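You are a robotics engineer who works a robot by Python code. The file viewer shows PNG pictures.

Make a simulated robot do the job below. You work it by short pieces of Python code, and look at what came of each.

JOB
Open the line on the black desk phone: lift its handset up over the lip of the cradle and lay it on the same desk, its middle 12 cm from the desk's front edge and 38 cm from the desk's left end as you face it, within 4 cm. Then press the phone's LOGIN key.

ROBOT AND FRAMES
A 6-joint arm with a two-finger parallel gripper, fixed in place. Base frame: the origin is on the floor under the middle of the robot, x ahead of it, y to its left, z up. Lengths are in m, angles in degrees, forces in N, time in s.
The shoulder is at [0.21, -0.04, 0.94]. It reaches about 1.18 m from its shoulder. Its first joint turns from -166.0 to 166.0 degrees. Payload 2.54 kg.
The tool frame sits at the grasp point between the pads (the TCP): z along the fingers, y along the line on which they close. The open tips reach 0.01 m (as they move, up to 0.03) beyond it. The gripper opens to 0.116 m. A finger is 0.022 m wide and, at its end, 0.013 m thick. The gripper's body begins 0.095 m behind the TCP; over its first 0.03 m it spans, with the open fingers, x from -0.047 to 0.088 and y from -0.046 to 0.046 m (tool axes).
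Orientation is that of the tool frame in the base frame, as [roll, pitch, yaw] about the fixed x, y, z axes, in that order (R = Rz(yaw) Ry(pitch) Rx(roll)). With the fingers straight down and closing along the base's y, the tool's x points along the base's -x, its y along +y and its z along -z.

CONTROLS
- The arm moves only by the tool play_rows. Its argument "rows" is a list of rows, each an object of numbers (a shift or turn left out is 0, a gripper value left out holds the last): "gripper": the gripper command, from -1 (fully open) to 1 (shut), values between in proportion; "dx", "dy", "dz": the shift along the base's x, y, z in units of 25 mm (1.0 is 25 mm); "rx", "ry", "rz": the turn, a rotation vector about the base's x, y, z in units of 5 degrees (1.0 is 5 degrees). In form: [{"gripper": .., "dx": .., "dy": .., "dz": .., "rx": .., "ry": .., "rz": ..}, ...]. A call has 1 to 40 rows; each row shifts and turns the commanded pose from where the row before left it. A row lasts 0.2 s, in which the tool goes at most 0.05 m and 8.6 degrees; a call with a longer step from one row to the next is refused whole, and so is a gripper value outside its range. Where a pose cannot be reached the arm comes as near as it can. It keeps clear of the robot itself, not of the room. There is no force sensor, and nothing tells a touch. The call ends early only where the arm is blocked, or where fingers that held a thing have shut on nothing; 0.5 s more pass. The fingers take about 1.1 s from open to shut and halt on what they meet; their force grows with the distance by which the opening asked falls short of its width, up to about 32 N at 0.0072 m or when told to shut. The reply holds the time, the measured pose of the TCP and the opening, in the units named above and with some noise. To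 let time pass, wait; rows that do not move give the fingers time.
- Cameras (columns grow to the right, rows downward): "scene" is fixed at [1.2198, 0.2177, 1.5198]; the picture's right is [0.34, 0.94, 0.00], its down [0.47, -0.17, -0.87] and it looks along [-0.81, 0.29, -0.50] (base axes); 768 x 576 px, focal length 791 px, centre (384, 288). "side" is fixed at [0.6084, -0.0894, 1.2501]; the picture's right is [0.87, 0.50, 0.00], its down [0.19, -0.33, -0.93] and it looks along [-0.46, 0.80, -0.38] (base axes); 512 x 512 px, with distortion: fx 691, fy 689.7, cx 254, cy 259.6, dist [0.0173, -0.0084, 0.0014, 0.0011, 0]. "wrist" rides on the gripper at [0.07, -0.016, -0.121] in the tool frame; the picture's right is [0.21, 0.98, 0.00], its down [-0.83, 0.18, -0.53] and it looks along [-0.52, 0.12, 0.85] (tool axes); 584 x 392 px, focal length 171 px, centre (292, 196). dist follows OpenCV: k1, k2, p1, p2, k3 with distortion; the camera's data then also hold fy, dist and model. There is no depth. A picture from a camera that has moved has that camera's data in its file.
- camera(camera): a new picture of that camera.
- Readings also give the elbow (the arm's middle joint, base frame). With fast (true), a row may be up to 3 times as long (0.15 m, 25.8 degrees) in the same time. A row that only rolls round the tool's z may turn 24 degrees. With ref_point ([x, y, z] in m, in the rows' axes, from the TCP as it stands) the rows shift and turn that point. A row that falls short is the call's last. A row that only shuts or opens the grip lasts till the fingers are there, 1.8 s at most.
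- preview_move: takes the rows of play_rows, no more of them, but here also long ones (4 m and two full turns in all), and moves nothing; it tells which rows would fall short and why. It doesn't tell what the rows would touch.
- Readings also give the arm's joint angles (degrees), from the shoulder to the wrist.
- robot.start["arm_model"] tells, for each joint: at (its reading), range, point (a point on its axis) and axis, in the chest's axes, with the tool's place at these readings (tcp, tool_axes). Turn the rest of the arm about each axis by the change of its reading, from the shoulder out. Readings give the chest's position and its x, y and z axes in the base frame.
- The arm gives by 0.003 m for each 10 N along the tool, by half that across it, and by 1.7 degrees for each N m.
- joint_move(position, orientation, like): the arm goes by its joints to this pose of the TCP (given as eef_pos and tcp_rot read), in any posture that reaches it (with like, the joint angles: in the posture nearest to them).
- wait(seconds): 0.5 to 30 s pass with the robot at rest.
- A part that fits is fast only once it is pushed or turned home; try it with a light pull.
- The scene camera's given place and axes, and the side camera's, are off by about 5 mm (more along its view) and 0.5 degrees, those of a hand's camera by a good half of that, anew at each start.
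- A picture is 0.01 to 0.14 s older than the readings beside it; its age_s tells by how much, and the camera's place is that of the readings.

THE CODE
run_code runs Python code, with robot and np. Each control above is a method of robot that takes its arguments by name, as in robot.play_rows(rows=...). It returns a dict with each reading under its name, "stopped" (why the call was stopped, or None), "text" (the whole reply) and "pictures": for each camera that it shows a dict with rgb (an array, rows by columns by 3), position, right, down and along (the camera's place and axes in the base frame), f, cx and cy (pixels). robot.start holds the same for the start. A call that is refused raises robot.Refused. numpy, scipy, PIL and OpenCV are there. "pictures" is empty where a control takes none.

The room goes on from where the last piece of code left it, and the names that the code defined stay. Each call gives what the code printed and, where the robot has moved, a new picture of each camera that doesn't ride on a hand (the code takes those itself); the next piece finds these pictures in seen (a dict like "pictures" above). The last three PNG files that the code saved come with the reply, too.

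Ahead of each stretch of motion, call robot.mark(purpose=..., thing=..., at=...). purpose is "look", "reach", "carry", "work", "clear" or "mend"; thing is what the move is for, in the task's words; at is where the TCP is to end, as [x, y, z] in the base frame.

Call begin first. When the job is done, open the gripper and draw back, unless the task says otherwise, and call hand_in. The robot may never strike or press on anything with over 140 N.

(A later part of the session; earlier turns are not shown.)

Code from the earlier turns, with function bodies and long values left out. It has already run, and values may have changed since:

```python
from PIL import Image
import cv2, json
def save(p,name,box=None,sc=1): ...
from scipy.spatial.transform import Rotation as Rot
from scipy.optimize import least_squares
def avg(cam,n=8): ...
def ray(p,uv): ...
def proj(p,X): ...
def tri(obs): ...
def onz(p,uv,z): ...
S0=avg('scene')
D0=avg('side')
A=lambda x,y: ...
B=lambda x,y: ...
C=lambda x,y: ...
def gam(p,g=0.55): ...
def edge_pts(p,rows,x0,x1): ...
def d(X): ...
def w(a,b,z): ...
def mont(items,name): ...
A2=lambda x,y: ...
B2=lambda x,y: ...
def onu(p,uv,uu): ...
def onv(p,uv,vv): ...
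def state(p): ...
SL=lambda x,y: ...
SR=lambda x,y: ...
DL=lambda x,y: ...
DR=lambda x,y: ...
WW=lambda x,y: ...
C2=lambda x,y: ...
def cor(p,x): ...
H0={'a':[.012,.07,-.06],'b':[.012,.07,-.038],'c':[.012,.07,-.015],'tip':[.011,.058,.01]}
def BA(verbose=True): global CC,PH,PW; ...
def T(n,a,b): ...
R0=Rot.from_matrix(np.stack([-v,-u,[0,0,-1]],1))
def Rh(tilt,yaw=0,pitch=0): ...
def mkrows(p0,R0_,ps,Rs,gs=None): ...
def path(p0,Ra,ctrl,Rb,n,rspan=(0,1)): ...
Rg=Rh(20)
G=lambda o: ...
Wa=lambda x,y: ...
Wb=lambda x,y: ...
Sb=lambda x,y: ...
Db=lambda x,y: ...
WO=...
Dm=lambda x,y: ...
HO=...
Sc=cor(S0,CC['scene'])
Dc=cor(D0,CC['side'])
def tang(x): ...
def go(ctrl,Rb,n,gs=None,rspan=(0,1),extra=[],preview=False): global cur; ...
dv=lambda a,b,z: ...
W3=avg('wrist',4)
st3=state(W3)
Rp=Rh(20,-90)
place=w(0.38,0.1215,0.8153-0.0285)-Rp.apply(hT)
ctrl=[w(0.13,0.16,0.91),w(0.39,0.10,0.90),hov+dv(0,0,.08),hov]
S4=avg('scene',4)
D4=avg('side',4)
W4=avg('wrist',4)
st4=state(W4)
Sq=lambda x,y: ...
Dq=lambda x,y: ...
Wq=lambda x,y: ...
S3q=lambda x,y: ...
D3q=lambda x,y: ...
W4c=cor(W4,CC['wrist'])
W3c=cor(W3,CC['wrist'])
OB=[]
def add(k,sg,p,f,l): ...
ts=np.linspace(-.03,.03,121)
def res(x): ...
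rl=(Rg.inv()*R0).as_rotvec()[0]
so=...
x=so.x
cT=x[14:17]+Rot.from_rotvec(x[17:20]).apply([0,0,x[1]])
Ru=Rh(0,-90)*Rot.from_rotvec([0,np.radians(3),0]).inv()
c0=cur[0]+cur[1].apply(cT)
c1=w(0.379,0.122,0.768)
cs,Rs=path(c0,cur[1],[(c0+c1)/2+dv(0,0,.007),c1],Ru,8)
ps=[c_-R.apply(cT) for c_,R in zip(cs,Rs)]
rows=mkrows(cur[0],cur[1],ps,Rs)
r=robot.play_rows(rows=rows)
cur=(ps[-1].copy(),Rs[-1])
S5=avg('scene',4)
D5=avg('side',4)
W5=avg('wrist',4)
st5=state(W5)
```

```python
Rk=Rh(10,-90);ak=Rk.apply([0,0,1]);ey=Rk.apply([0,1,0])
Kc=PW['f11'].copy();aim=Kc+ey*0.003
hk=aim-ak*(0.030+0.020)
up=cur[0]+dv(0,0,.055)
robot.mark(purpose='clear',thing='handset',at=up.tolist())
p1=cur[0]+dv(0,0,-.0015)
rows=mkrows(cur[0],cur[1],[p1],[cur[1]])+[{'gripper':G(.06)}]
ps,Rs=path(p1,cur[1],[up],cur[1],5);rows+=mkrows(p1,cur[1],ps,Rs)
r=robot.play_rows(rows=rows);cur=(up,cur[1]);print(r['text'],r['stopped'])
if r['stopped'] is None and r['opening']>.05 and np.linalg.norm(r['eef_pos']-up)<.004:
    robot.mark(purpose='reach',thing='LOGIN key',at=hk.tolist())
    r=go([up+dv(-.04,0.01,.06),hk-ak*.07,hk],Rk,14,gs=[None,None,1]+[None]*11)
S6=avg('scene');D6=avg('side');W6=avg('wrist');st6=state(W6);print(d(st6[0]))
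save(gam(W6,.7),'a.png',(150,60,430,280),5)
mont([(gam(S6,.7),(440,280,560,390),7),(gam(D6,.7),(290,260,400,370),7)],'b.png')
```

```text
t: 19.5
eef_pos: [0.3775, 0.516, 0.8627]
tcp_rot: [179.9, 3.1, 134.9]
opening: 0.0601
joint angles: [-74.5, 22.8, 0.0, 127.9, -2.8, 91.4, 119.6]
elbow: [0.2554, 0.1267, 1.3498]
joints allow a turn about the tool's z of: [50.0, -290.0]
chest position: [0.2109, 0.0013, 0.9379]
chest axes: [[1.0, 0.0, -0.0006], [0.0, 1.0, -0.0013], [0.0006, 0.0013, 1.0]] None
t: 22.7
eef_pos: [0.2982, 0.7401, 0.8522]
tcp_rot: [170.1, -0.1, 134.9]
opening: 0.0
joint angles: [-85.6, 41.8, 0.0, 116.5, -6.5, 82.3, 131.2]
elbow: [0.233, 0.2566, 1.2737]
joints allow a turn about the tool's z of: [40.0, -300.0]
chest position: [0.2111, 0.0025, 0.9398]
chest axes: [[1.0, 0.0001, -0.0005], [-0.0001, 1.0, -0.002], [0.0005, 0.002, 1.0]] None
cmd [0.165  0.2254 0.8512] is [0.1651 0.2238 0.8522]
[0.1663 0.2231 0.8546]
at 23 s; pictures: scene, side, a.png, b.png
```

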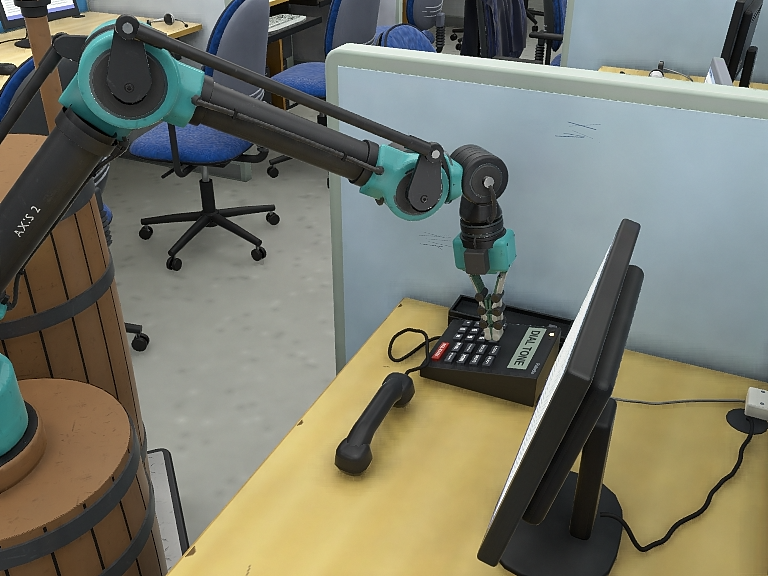

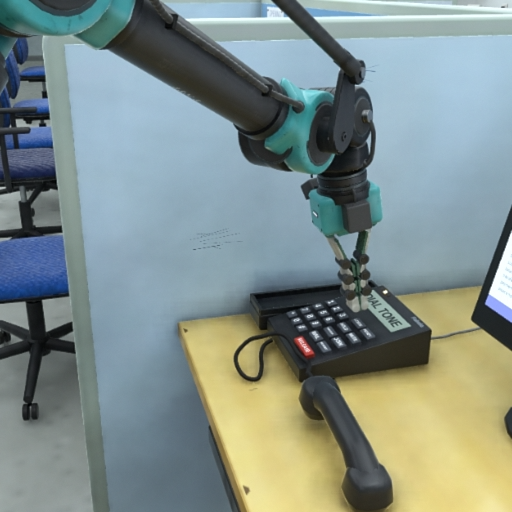

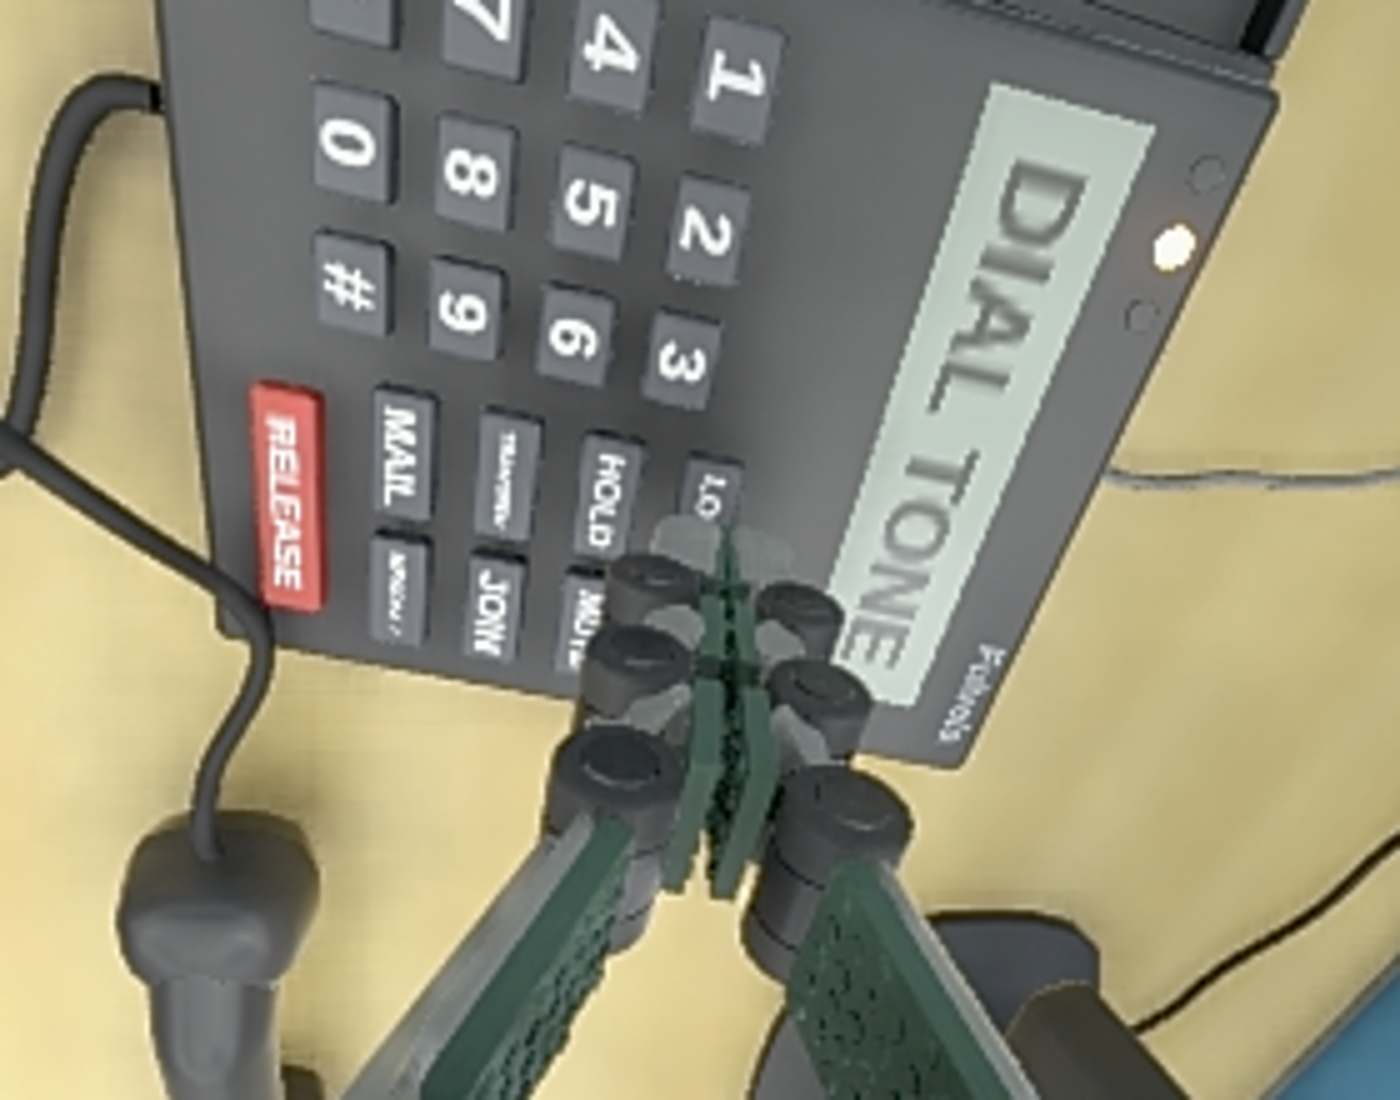

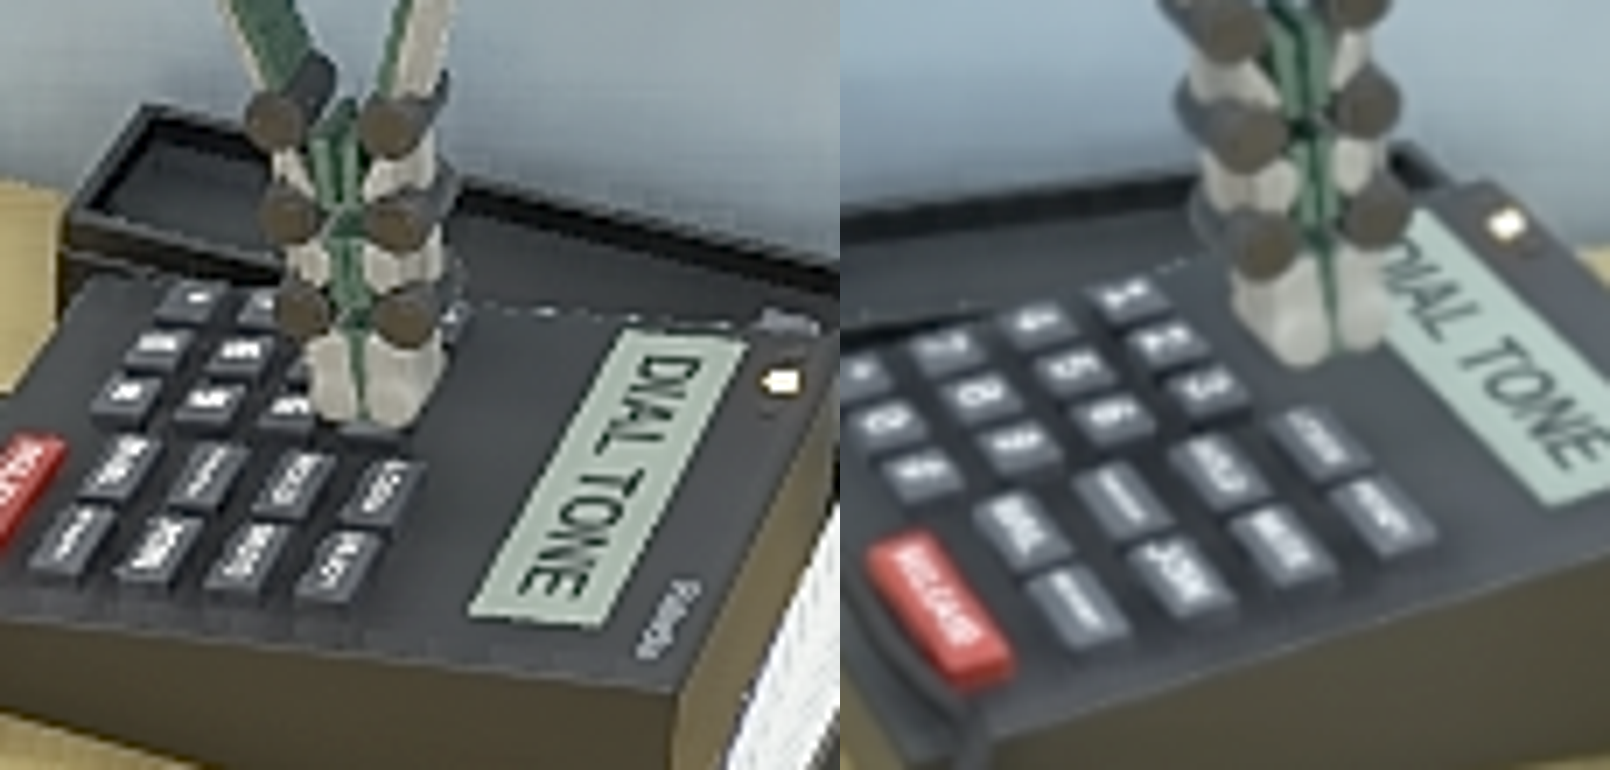

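```python
W6q=lambda x,y:(150+x/5,60+y/5);S6q=lambda x,y:(440+x/7,280+y/7);D6q=lambda x,y:(290+(x-840)/7,260+y/7)
for k,q in {'LED':(1173,247),'d1':(993,83),'d2':(1157,127),'d3':(914,706),'BRT':(960,770),'k1':(737,78),'k3':(681,363),'k#':(349,289),'f41':(399,458),'f42':(394,595),'rel':(284,503),'FRT':(228,638)}.items():WO.append(('wrist',W6,k,W6q(*q)))
H0.update({'a6':[.012,.016,-.045],'b6':[.012,.014,-.02],'c6':[.012,.012,0],'tip6':[.011,.0,.03]})
for n,sy,q in[('a6',-1,(620,762)),('b6',-1,(640,653)),('c6',-1,(657,573)),('a6',1,(848,807)),('b6',1,(822,686)),('c6',1,(802,603))]:HO.append(('wrist',W6,st6,n,1,sy,W6q(*q)))
for n,sy,q in[('a6',-1,(273,121)),('b6',-1,(287,220)),('c6',-1,(300,317)),('a6',1,(389,130)),('b6',1,(396,228)),('c6',1,(403,324)),('tip6',1,(364,419)),('tip6',-1,(364,419))]:HO.append(('scene',S6,st6,n,-1,sy,S6q(*q)))
for n,sy,q in[('a6',-1,(1233,30)),('b6',-1,(1254,142)),('c6',-1,(1272,251)),('b6',1,(1370,105)),('c6',1,(1381,215)),('tip6',1,(1336,352)),('tip6',-1,(1336,352))]:HO.append(('side',D6,st6,n,-1,sy,D6q(*q)))
BA(False)
for k in('f11','f12','k3'):print(k,d(PW[k]),'in tool',st6[1].inv().apply(PW[k]-st6[0]))
Sc=cor(S0,CC['scene']);Dc=cor(D0,CC['side']);W6c=cor(W6,CC['wrist'])
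tp=tri([(Sc,S6q(364,419)),(Dc,D6q(1336,352))])[0];kk=tri([(Sc,S6q(389,485)),(Dc,D6q(1318,438))])[0];print('key - tip corner',Rk.inv().apply(kk-tp))
def onk(p,uv):
    o,dd=ray(p,uv);X=o+dd*((PW['f11']-o)@ak)/(dd@ak);return st6[1].inv().apply(X-st6[0])
for n,q in[('LOGIN',(690,458)),('LOGIN',(744,467)),('HOLD',(642,447)),('HOLD',(586,438)),('HOLD',(572,553)),('3',(706,410))]:print(n,onk(W6c,W6q(*q)))
```

```text
rms 0.32198057238670824
big ('side', 'FRT') [1.1934 0.0602]
big ('scene', 'BRT') [-1.2074 -0.5887]
big ('wrist', 'rel') [0.5024 1.0642]
big ('wrist', 'a') [0.323  1.3041]
big ('wrist', 'a1') [ 0.0846 -1.6608]
{'scene': array([ 0.0018,  0.0009, -0.0017, -0.0002,  0.005 ,  0.0023]), 'side': array([0.0016, 0.0021, 0.0054, 0.0042, 0.0036, 0.0009]), 'wrist': array([-0.0003,  0.0008,  0.0004, -0.0035,  0.0023, -0.0013])}
{'a': array([ 0.0121,  0.0719, -0.0644]), 'a1': array([ 0.0114,  0.0365, -0.0441]), 'a6': array([ 0.0107,  0.013 , -0.0465]), 'b': array([ 0.0122,  0.0714, -0.0404]), 'b1': array([ 0.0115,  0.0358, -0.0197]), 'b6': array([ 0.011 ,  0.0125, -0.0226]), 'c': array([ 0.0121,  0.0705, -0.0164]), 'c1': array([0.0111, 0.0356, 0.0053]), 'c6': array([0.0113, 0.0118, 0.0015]), 'sc1': array([ 0.0171,  0.0424, -0.1414]), 'sc2': array([ 0.0171,  0.0425, -0.1073]), 'tip': array([0.0108, 0.0587, 0.0109]), 'tip1': array([0.0108, 0.0224, 0.0297]), 'tip6': array([ 0.0107, -0.    ,  0.0281])}
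f11 [0.1651 0.2307 0.802 ] in tool [ 0.0011 -0.0017  0.0531]
f12 [0.1969 0.2303 0.8016] in tool [-0.0307 -0.0021  0.0535]
k3 [0.1343 0.2194 0.8002] in tool [ 0.0319 -0.0132  0.0529]
key - tip corner [ 0.0135 -0.0011  0.0259]
LOGIN [ 0.0137 -0.0077  0.0531]
LOGIN [0.0143 0.0037 0.0531]
HOLD [ 0.0138 -0.0177  0.0531]
HOLD [ 0.0132 -0.0291  0.0531]
HOLD [-0.0126 -0.0286  0.0531]
3 [ 0.0239 -0.0065  0.0531]
at 23 s; pictures: none, as the robot has not moved
```

```python
lat=Rk.apply([.0015,.0015,0]);pr=hk+lat+ak*0.0287
robot.mark(purpose='work',thing='LOGIN key',at=pr.tolist())
r=go([hk+lat+ak*.02,pr],Rk,7)
S7=avg('scene',3);D7=avg('side',3);W7=avg('wrist',3);st7=state(W7);print(d(st7[0]))
save(gam(W7,.7),'a.png',(150,60,450,280),4.5)
mont([(gam(S7,.7),(440,280,560,390),7),(gam(D7,.7),(300,260,420,370),7)],'b.png')
```

```text
t: 24.3
eef_pos: [0.3017, 0.7466, 0.8253]
tcp_rot: [170.1, -0.1, 134.8]
opening: 0.0
joint angles: [-85.3, 44.3, 0.0, 118.7, -6.4, 82.4, 130.9]
elbow: [0.2371, 0.2722, 1.26]
joints allow a turn about the tool's z of: [40.0, -300.0]
chest position: [0.211, 0.0023, 0.9398]
chest axes: [[1.0, 0.0, -0.0004], [0.0, 1.0, -0.0018], [0.0004, 0.0018, 1.0]] None
cmd [0.1635 0.2318 0.8232] is [0.163  0.2309 0.8253]
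[0.1624 0.2305 0.8264]
at 24 s; pictures: scene, side, a.png, b.png
```

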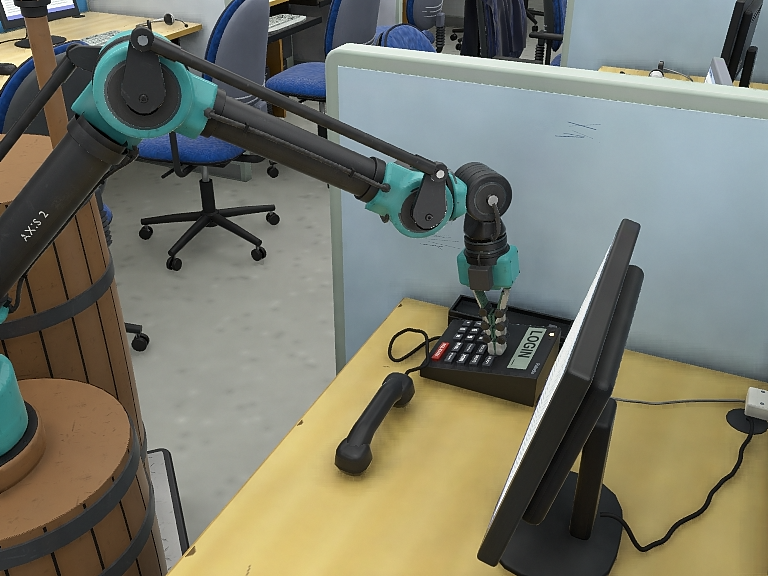

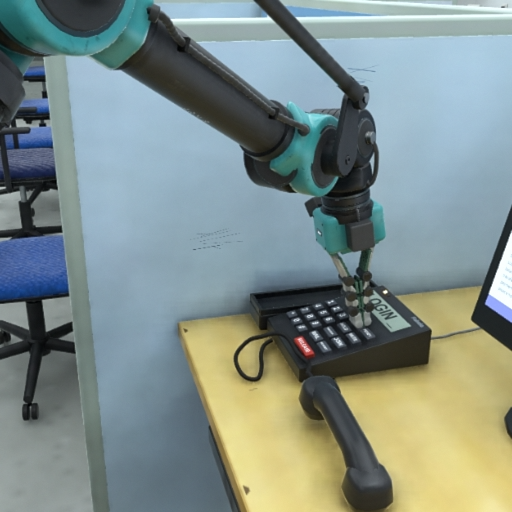

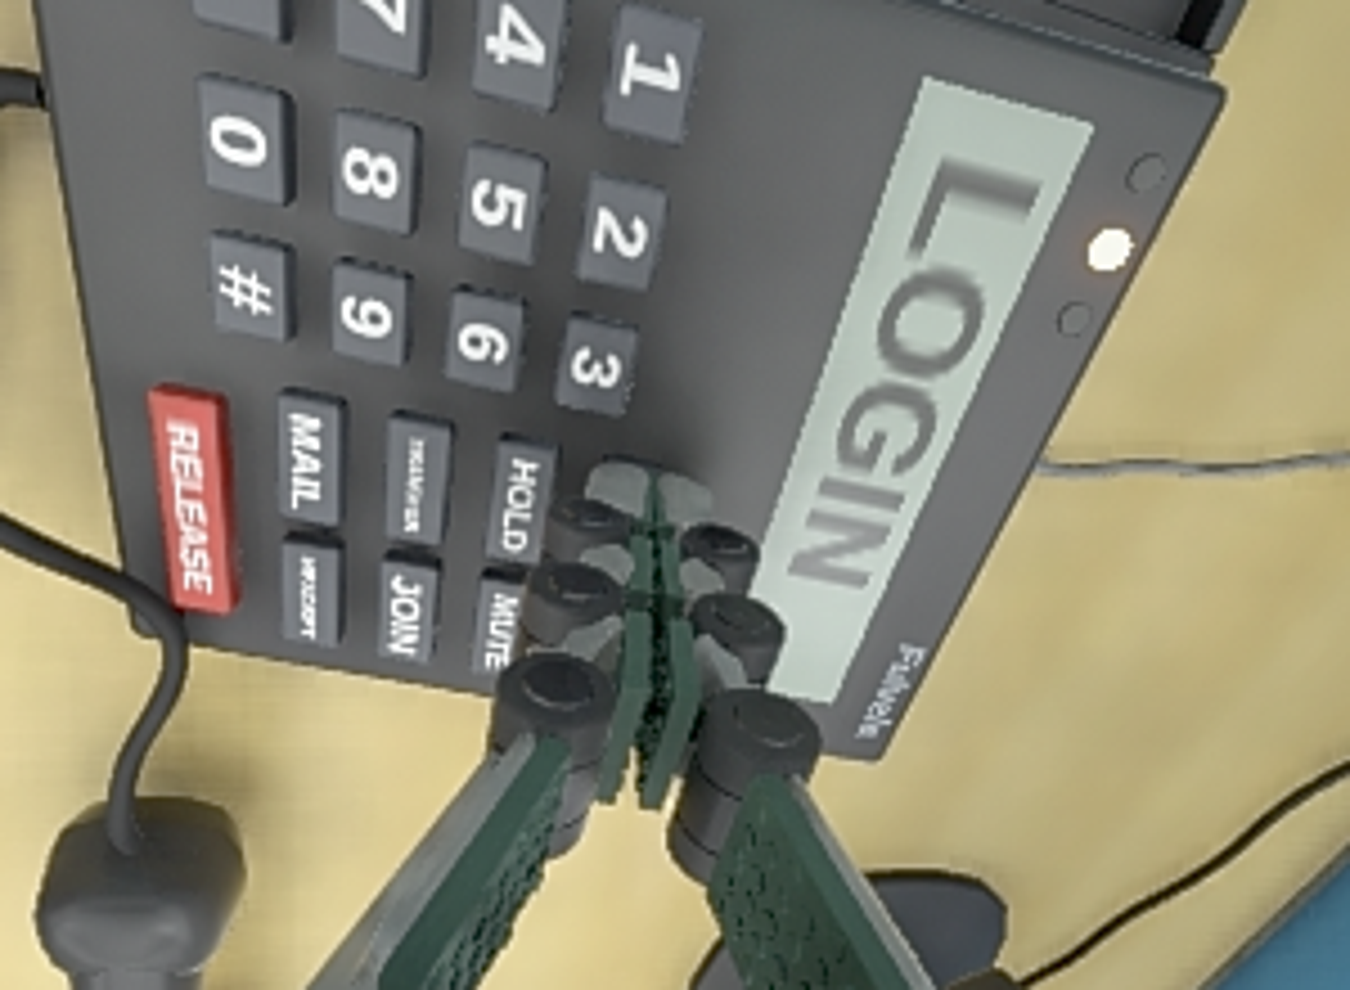

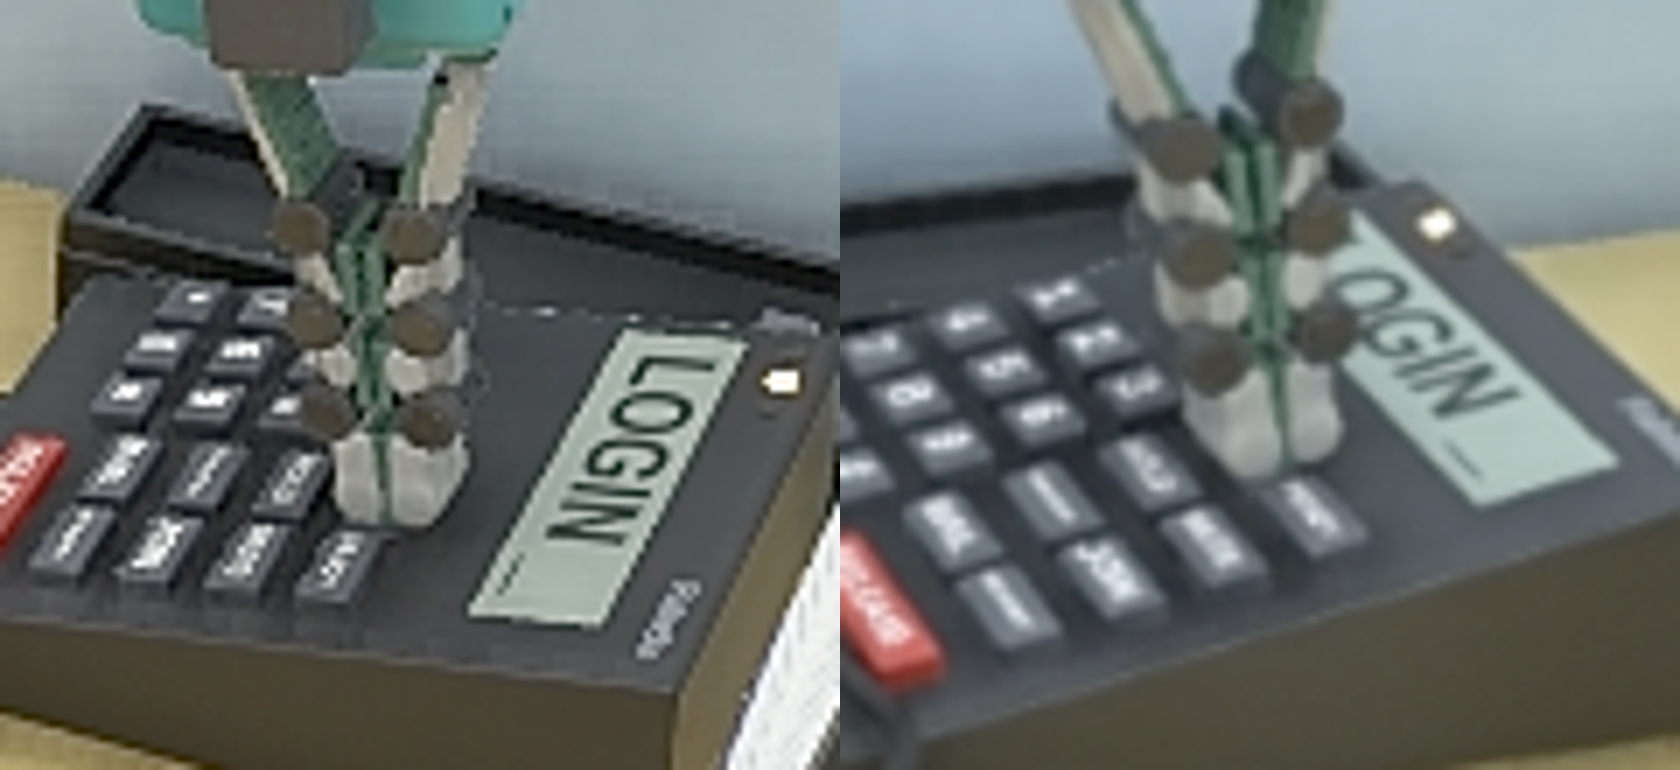

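```python
end=w(0.20,0.14,0.99)
robot.mark(purpose='clear',thing='LOGIN key',at=end.tolist())
r=go([pr-ak*.10,end],Rk,11,gs=[None]*4+[-1]+[None]*6)
S8=avg('scene',4);D8=avg('side',4)
cups=[tri([(Sc,a),(Dc,b)]) for a,b in[((352.8,457.5),(368.8,487.5)),((398.5,390),(320.5,398))]]
print([(d(c_[0]),c_[1]) for c_ in cups],'middle',d((cups[0][0]+cups[1][0])/2))
def ov(p,pc,box,sc):
    im=np.array(Image.fromarray(gam(p,.7)['rgb']).crop(box).resize((int((box[2]-box[0])*sc),int((box[3]-box[1])*sc)),Image.BICUBIC))
    for X,col in[(cups[0][0],(0,255,0)),(cups[1][0],(0,255,0)),(w(.38,.12,.787),(255,0,0))]:
        q=(proj(pc,X)[0]-box[:2])*sc;cv2.circle(im,(int(q[0]),int(q[1])),4,col,-1)
    return im
Image.fromarray(ov(S8,Sc,(290,280,590,500),4)).save('a.png');Image.fromarray(ov(D8,Dc,(170,270,450,512),4)).save('b.png')
```

```text
t: 26.9
eef_pos: [0.2632, 0.6564, 0.9912]
tcp_rot: [170.2, 0.0, 134.8]
opening: 0.1154
joint angles: [-88.0, 24.7, 0.0, 106.2, -6.7, 82.8, 133.6]
elbow: [0.2149, 0.1472, 1.3437]
joints allow a turn about the tool's z of: [30.0, -300.0]
chest position: [0.211, 0.0021, 0.9398]
chest axes: [[1.0, 0.0, -0.0005], [0.0, 1.0, -0.0016], [0.0005, 0.0016, 1.0]] None
cmd [0.2  0.14 0.99] is [0.1997 0.1399 0.9912]
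[(array([0.4519, 0.1215, 0.7694]), [0.0008, 0.0008]), (array([0.303 , 0.1239, 0.7823]), [0.0001, 0.0001])] middle [0.3774 0.1227 0.7759]
at 27 s; pictures: scene, side, a.png, b.png
```

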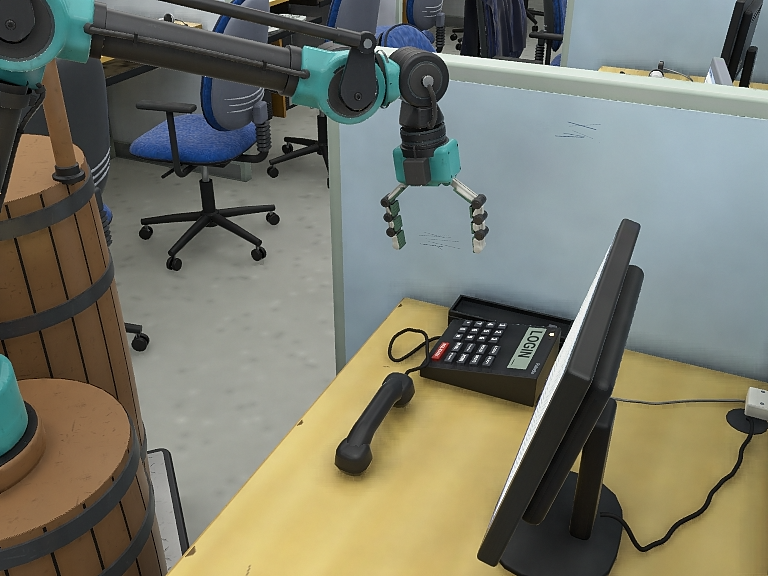

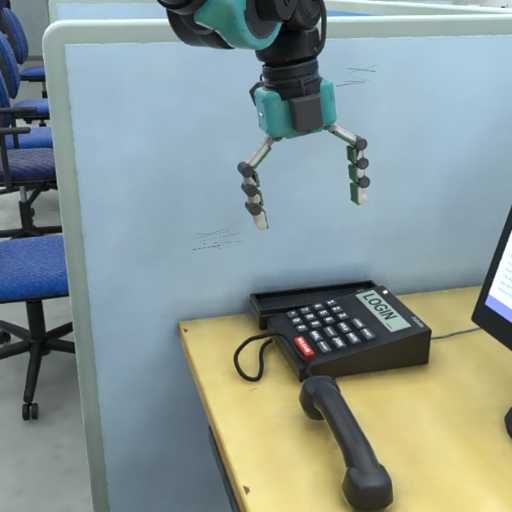

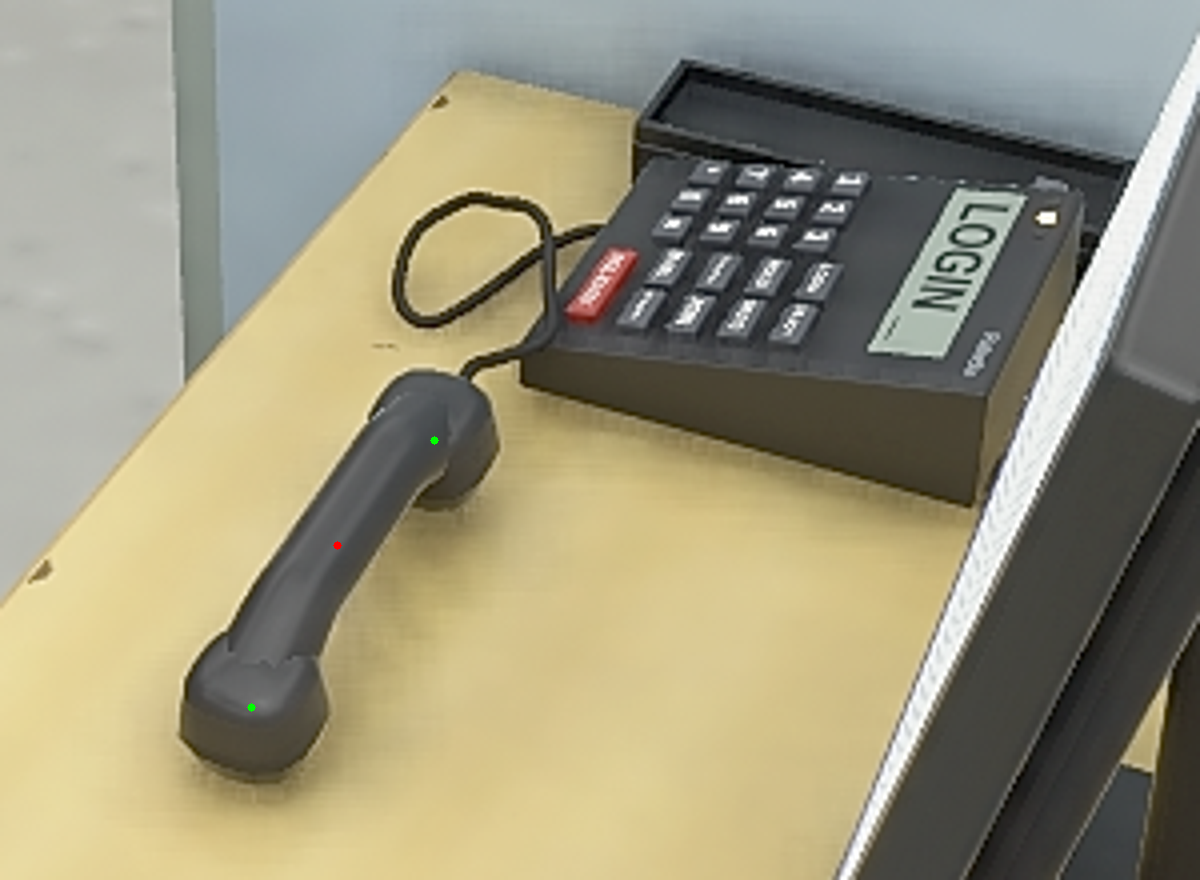

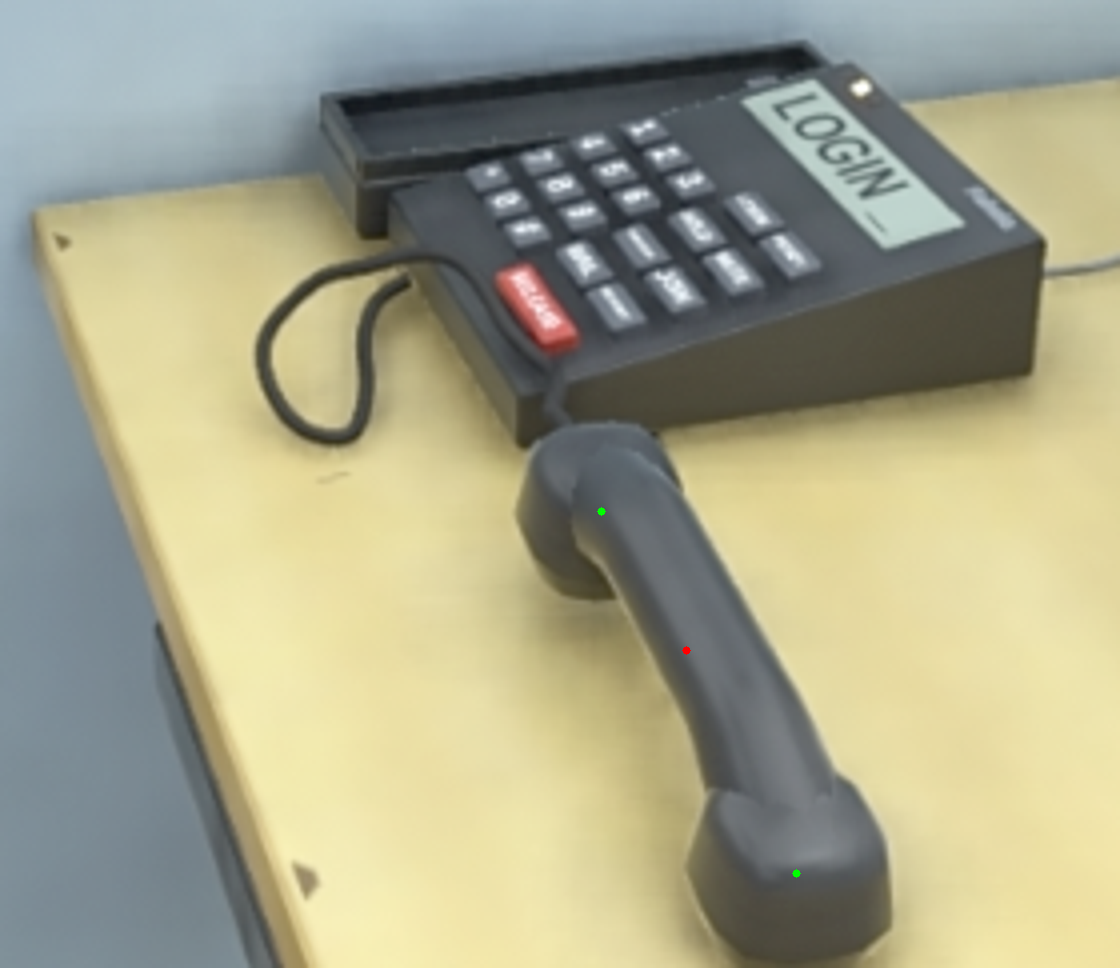

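```python
W8=avg('wrist');W8c=cor(W8,CC['wrist']);W7c=cor(W7,CC['wrist']);W5c=cor(W5,CC['wrist'])
mont([(gam(p,.7),(325,345,445,485),4.5) for p in(S5,S6,S8)],'a.png')
mont([(gam(p,.7),(280,345,400,512),4.5) for p in(D5,D6,D8)],'b.png')
save(gam(W8,.7),'c.png',(220,70,380,260),6)
S8q=lambda x,y:(290+x/4,280+y/4);D8q=lambda x,y:(170+x/4,270+y/4);W7q=lambda x,y:(150+x/4.5,60+y/4.5)
for n,o in{'cord at corner':[(Sc,S8q(548,338)),(Dc,D8q(556,362)),(W7c,W7q(177,645)),(W6c,W6q(265,645))],'cord bend':[(Sc,S8q(472,366)),(Dc,D8q(555,408)),(W7c,W7q(122,785)),(W6c,W6q(205,790))],'cord top':[(Sc,S8q(540,215)),(Dc,D8q(455,263))]}.items():
    X,e=tri(o);print(n,d(X),e)
```

```text
cord at corner [0.219  0.1377 0.782 ] [0.0023, 0.0026, 0.0015, 0.0007]
cord bend [0.2589 0.1231 0.7895] [0.0029, 0.0029, 0.0019, 0.0005]
cord top [0.179  0.1157 0.806 ] [0.0021, 0.0021]
at 27 s; pictures: a.png, b.png, c.png
```

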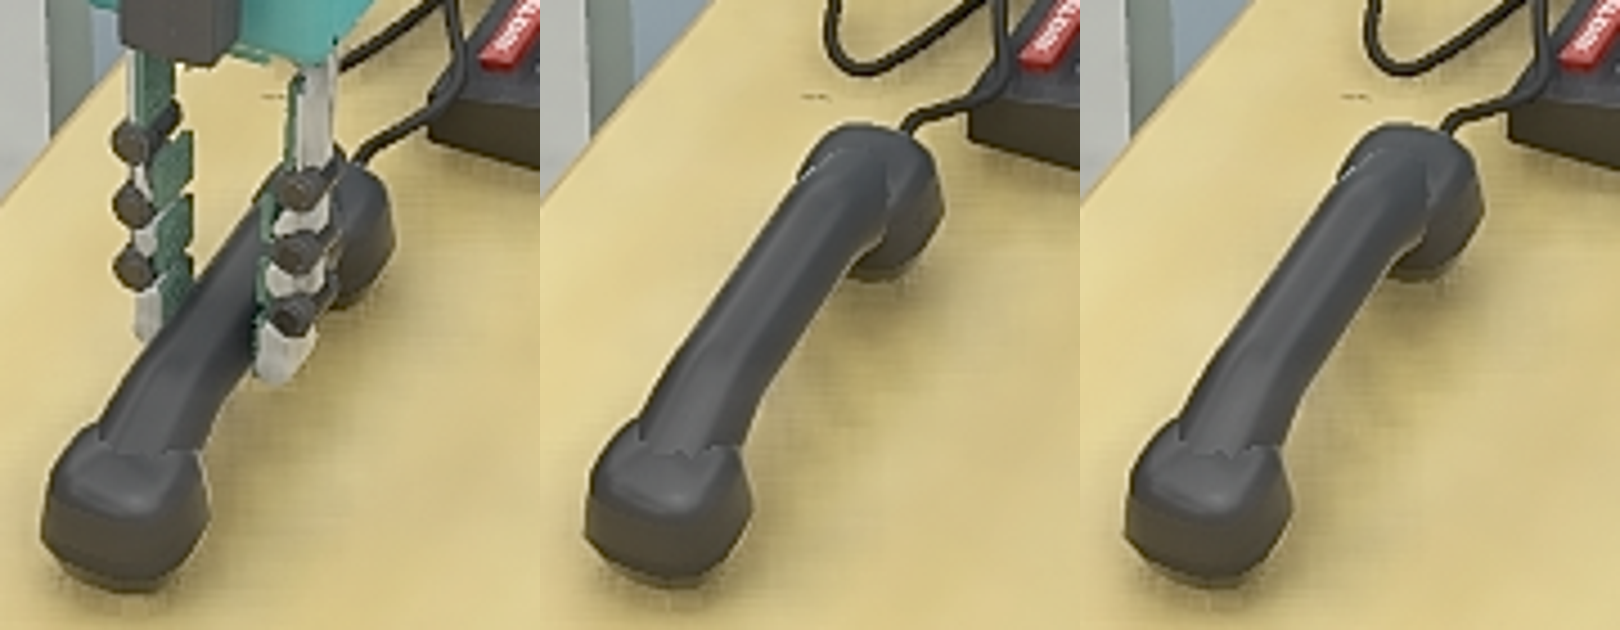

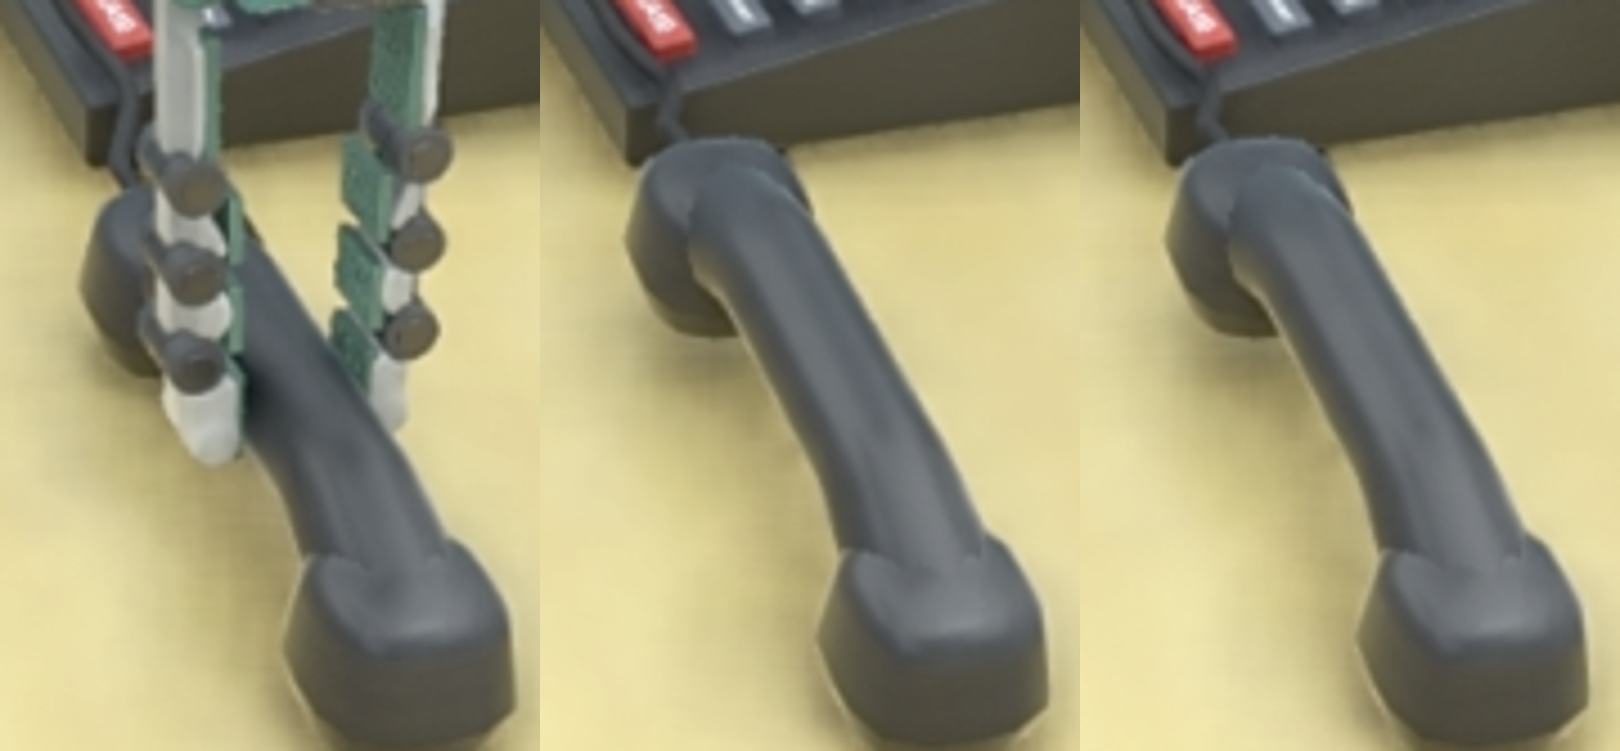

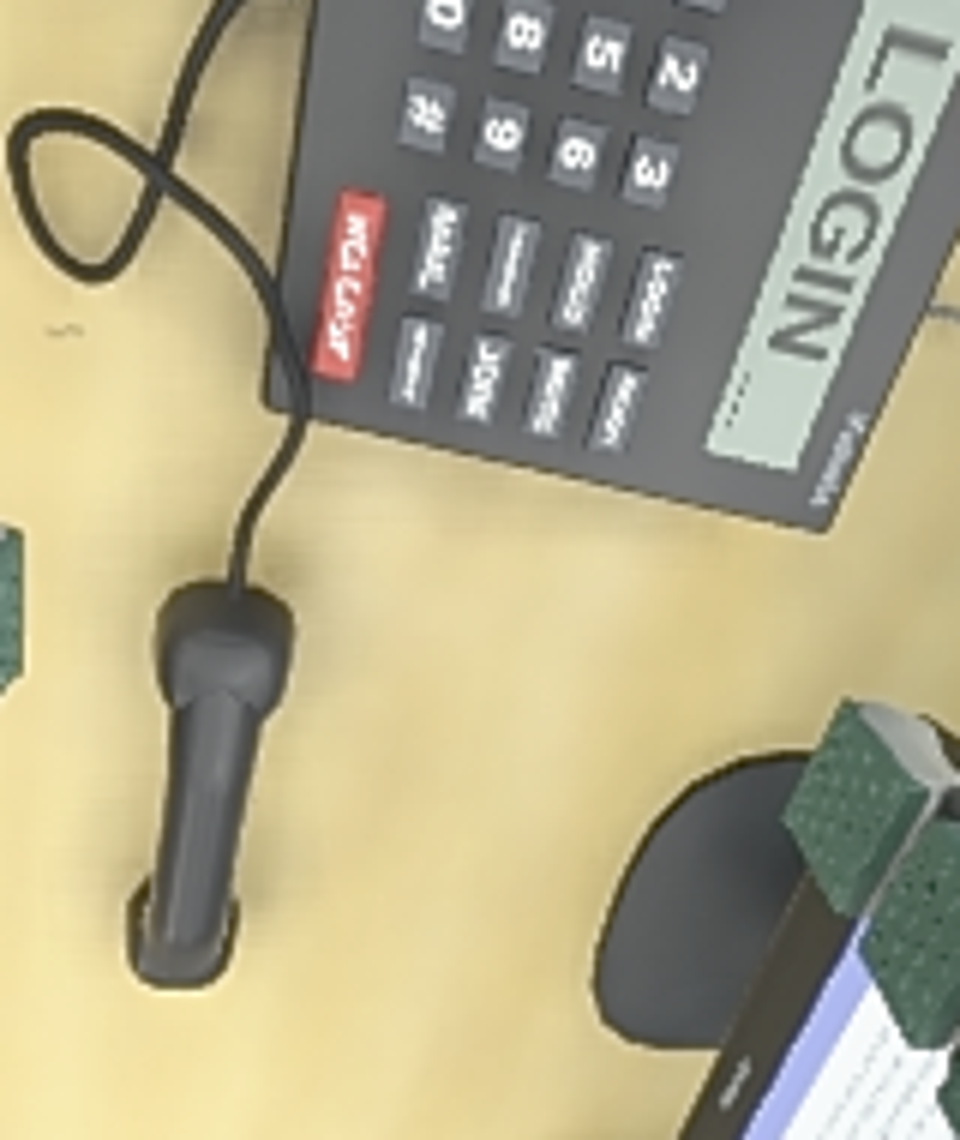

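```python
W8c=cor(W8,CC['wrist']);W8q=lambda x,y:(220+x/6,70+y/6)
OB=[]
add(0,-1,Sc,S8q,[(205,645),(183,685),(180,735),(210,768),(255,781),(295,768),(325,725),(326,690),(318,660)])
add(0,1,Sc,S8q,[(371,412),(388,382),(420,370),(460,377),(490,402),(499,440),(482,480),(455,504),(430,508)])
add(0,-1,Dc,D8q,[(703,805),(688,868),(705,920),(735,958),(860,957),(892,920),(887,850),(860,795)])
add(0,1,Dc,D8q,[(640,426),(585,423),(540,440),(517,510),(535,560),(565,593),(600,599),(675,475)])
add(0,1,W8c,W8q,[(165,690),(157,620),(175,592),(215,582),(280,597),(293,630),(282,695)])
add(0,-1,W8c,W8q,[(130,915),(131,965),(155,986),(205,987),(228,965),(238,915)])
def res2(y):
    L_,dz,a,b,c_,n1,n2,tp=x[:8];M=(Rh(0,-90)*Rot.from_rotvec(y[3:])).as_matrix();p=w(*y[:3]);out=[]
    for k,sg,o,dd in OB:
        o=(o-p)@M-[sg*L_,0,dz];dd=dd@M;Q=o+np.outer(-o@dd+ts,dd);sc=1+tp*Q[:,2]/c_
        out.append((((((np.abs(Q[:,0]/a/sc)**n1+np.abs(Q[:,1]/b/sc)**n1)**(n2/n1)+np.abs(Q[:,2]/c_)**n2)**(1/n2))).min()-1)*22)
    return out
so=least_squares(res2,[.378,.122,.794,0,.07,0],x_scale=[.001]*3+[.01]*3);y=so.x;print(y[:3],np.degrees(y[3:]),np.std(so.fun))
for sg in(1,-1):print(d(w(*y[:3])+(Rh(0,-90)*Rot.from_rotvec(y[3:])).apply([sg*x[0],0,x[1]])))
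g=lambda p:cv2.cvtColor(p['rgb'],cv2.COLOR_RGB2GRAY)[380:440,285:365].astype(np.float32)
print('shift 23s->27s (px)',cv2.findTransformECC(g(D6),g(D8),np.eye(2,3,dtype=np.float32),cv2.MOTION_TRANSLATION)[1][:,2])
g=lambda p:cv2.cvtColor(p['rgb'],cv2.COLOR_RGB2GRAY)[335:375,385:440].astype(np.float32)
print('phone shift (px)',cv2.findTransformECC(g(D0),g(D8),np.eye(2,3,dtype=np.float32),cv2.MOTION_TRANSLATION)[1][:,2])
```

```text
[0.3788 0.1216 0.796 ] [-0.7773  5.7362  0.8899] 0.6079300840830446
[0.3041 0.123  0.7845]
[0.4498 0.1208 0.7698]
shift 23s->27s (px) [0.0117 0.0556]
phone shift (px) [-0.0714  0.0866]
at 27 s; pictures: none, as the robot has not moved
```

Request:
hand_in()

```text
Handed in.
```

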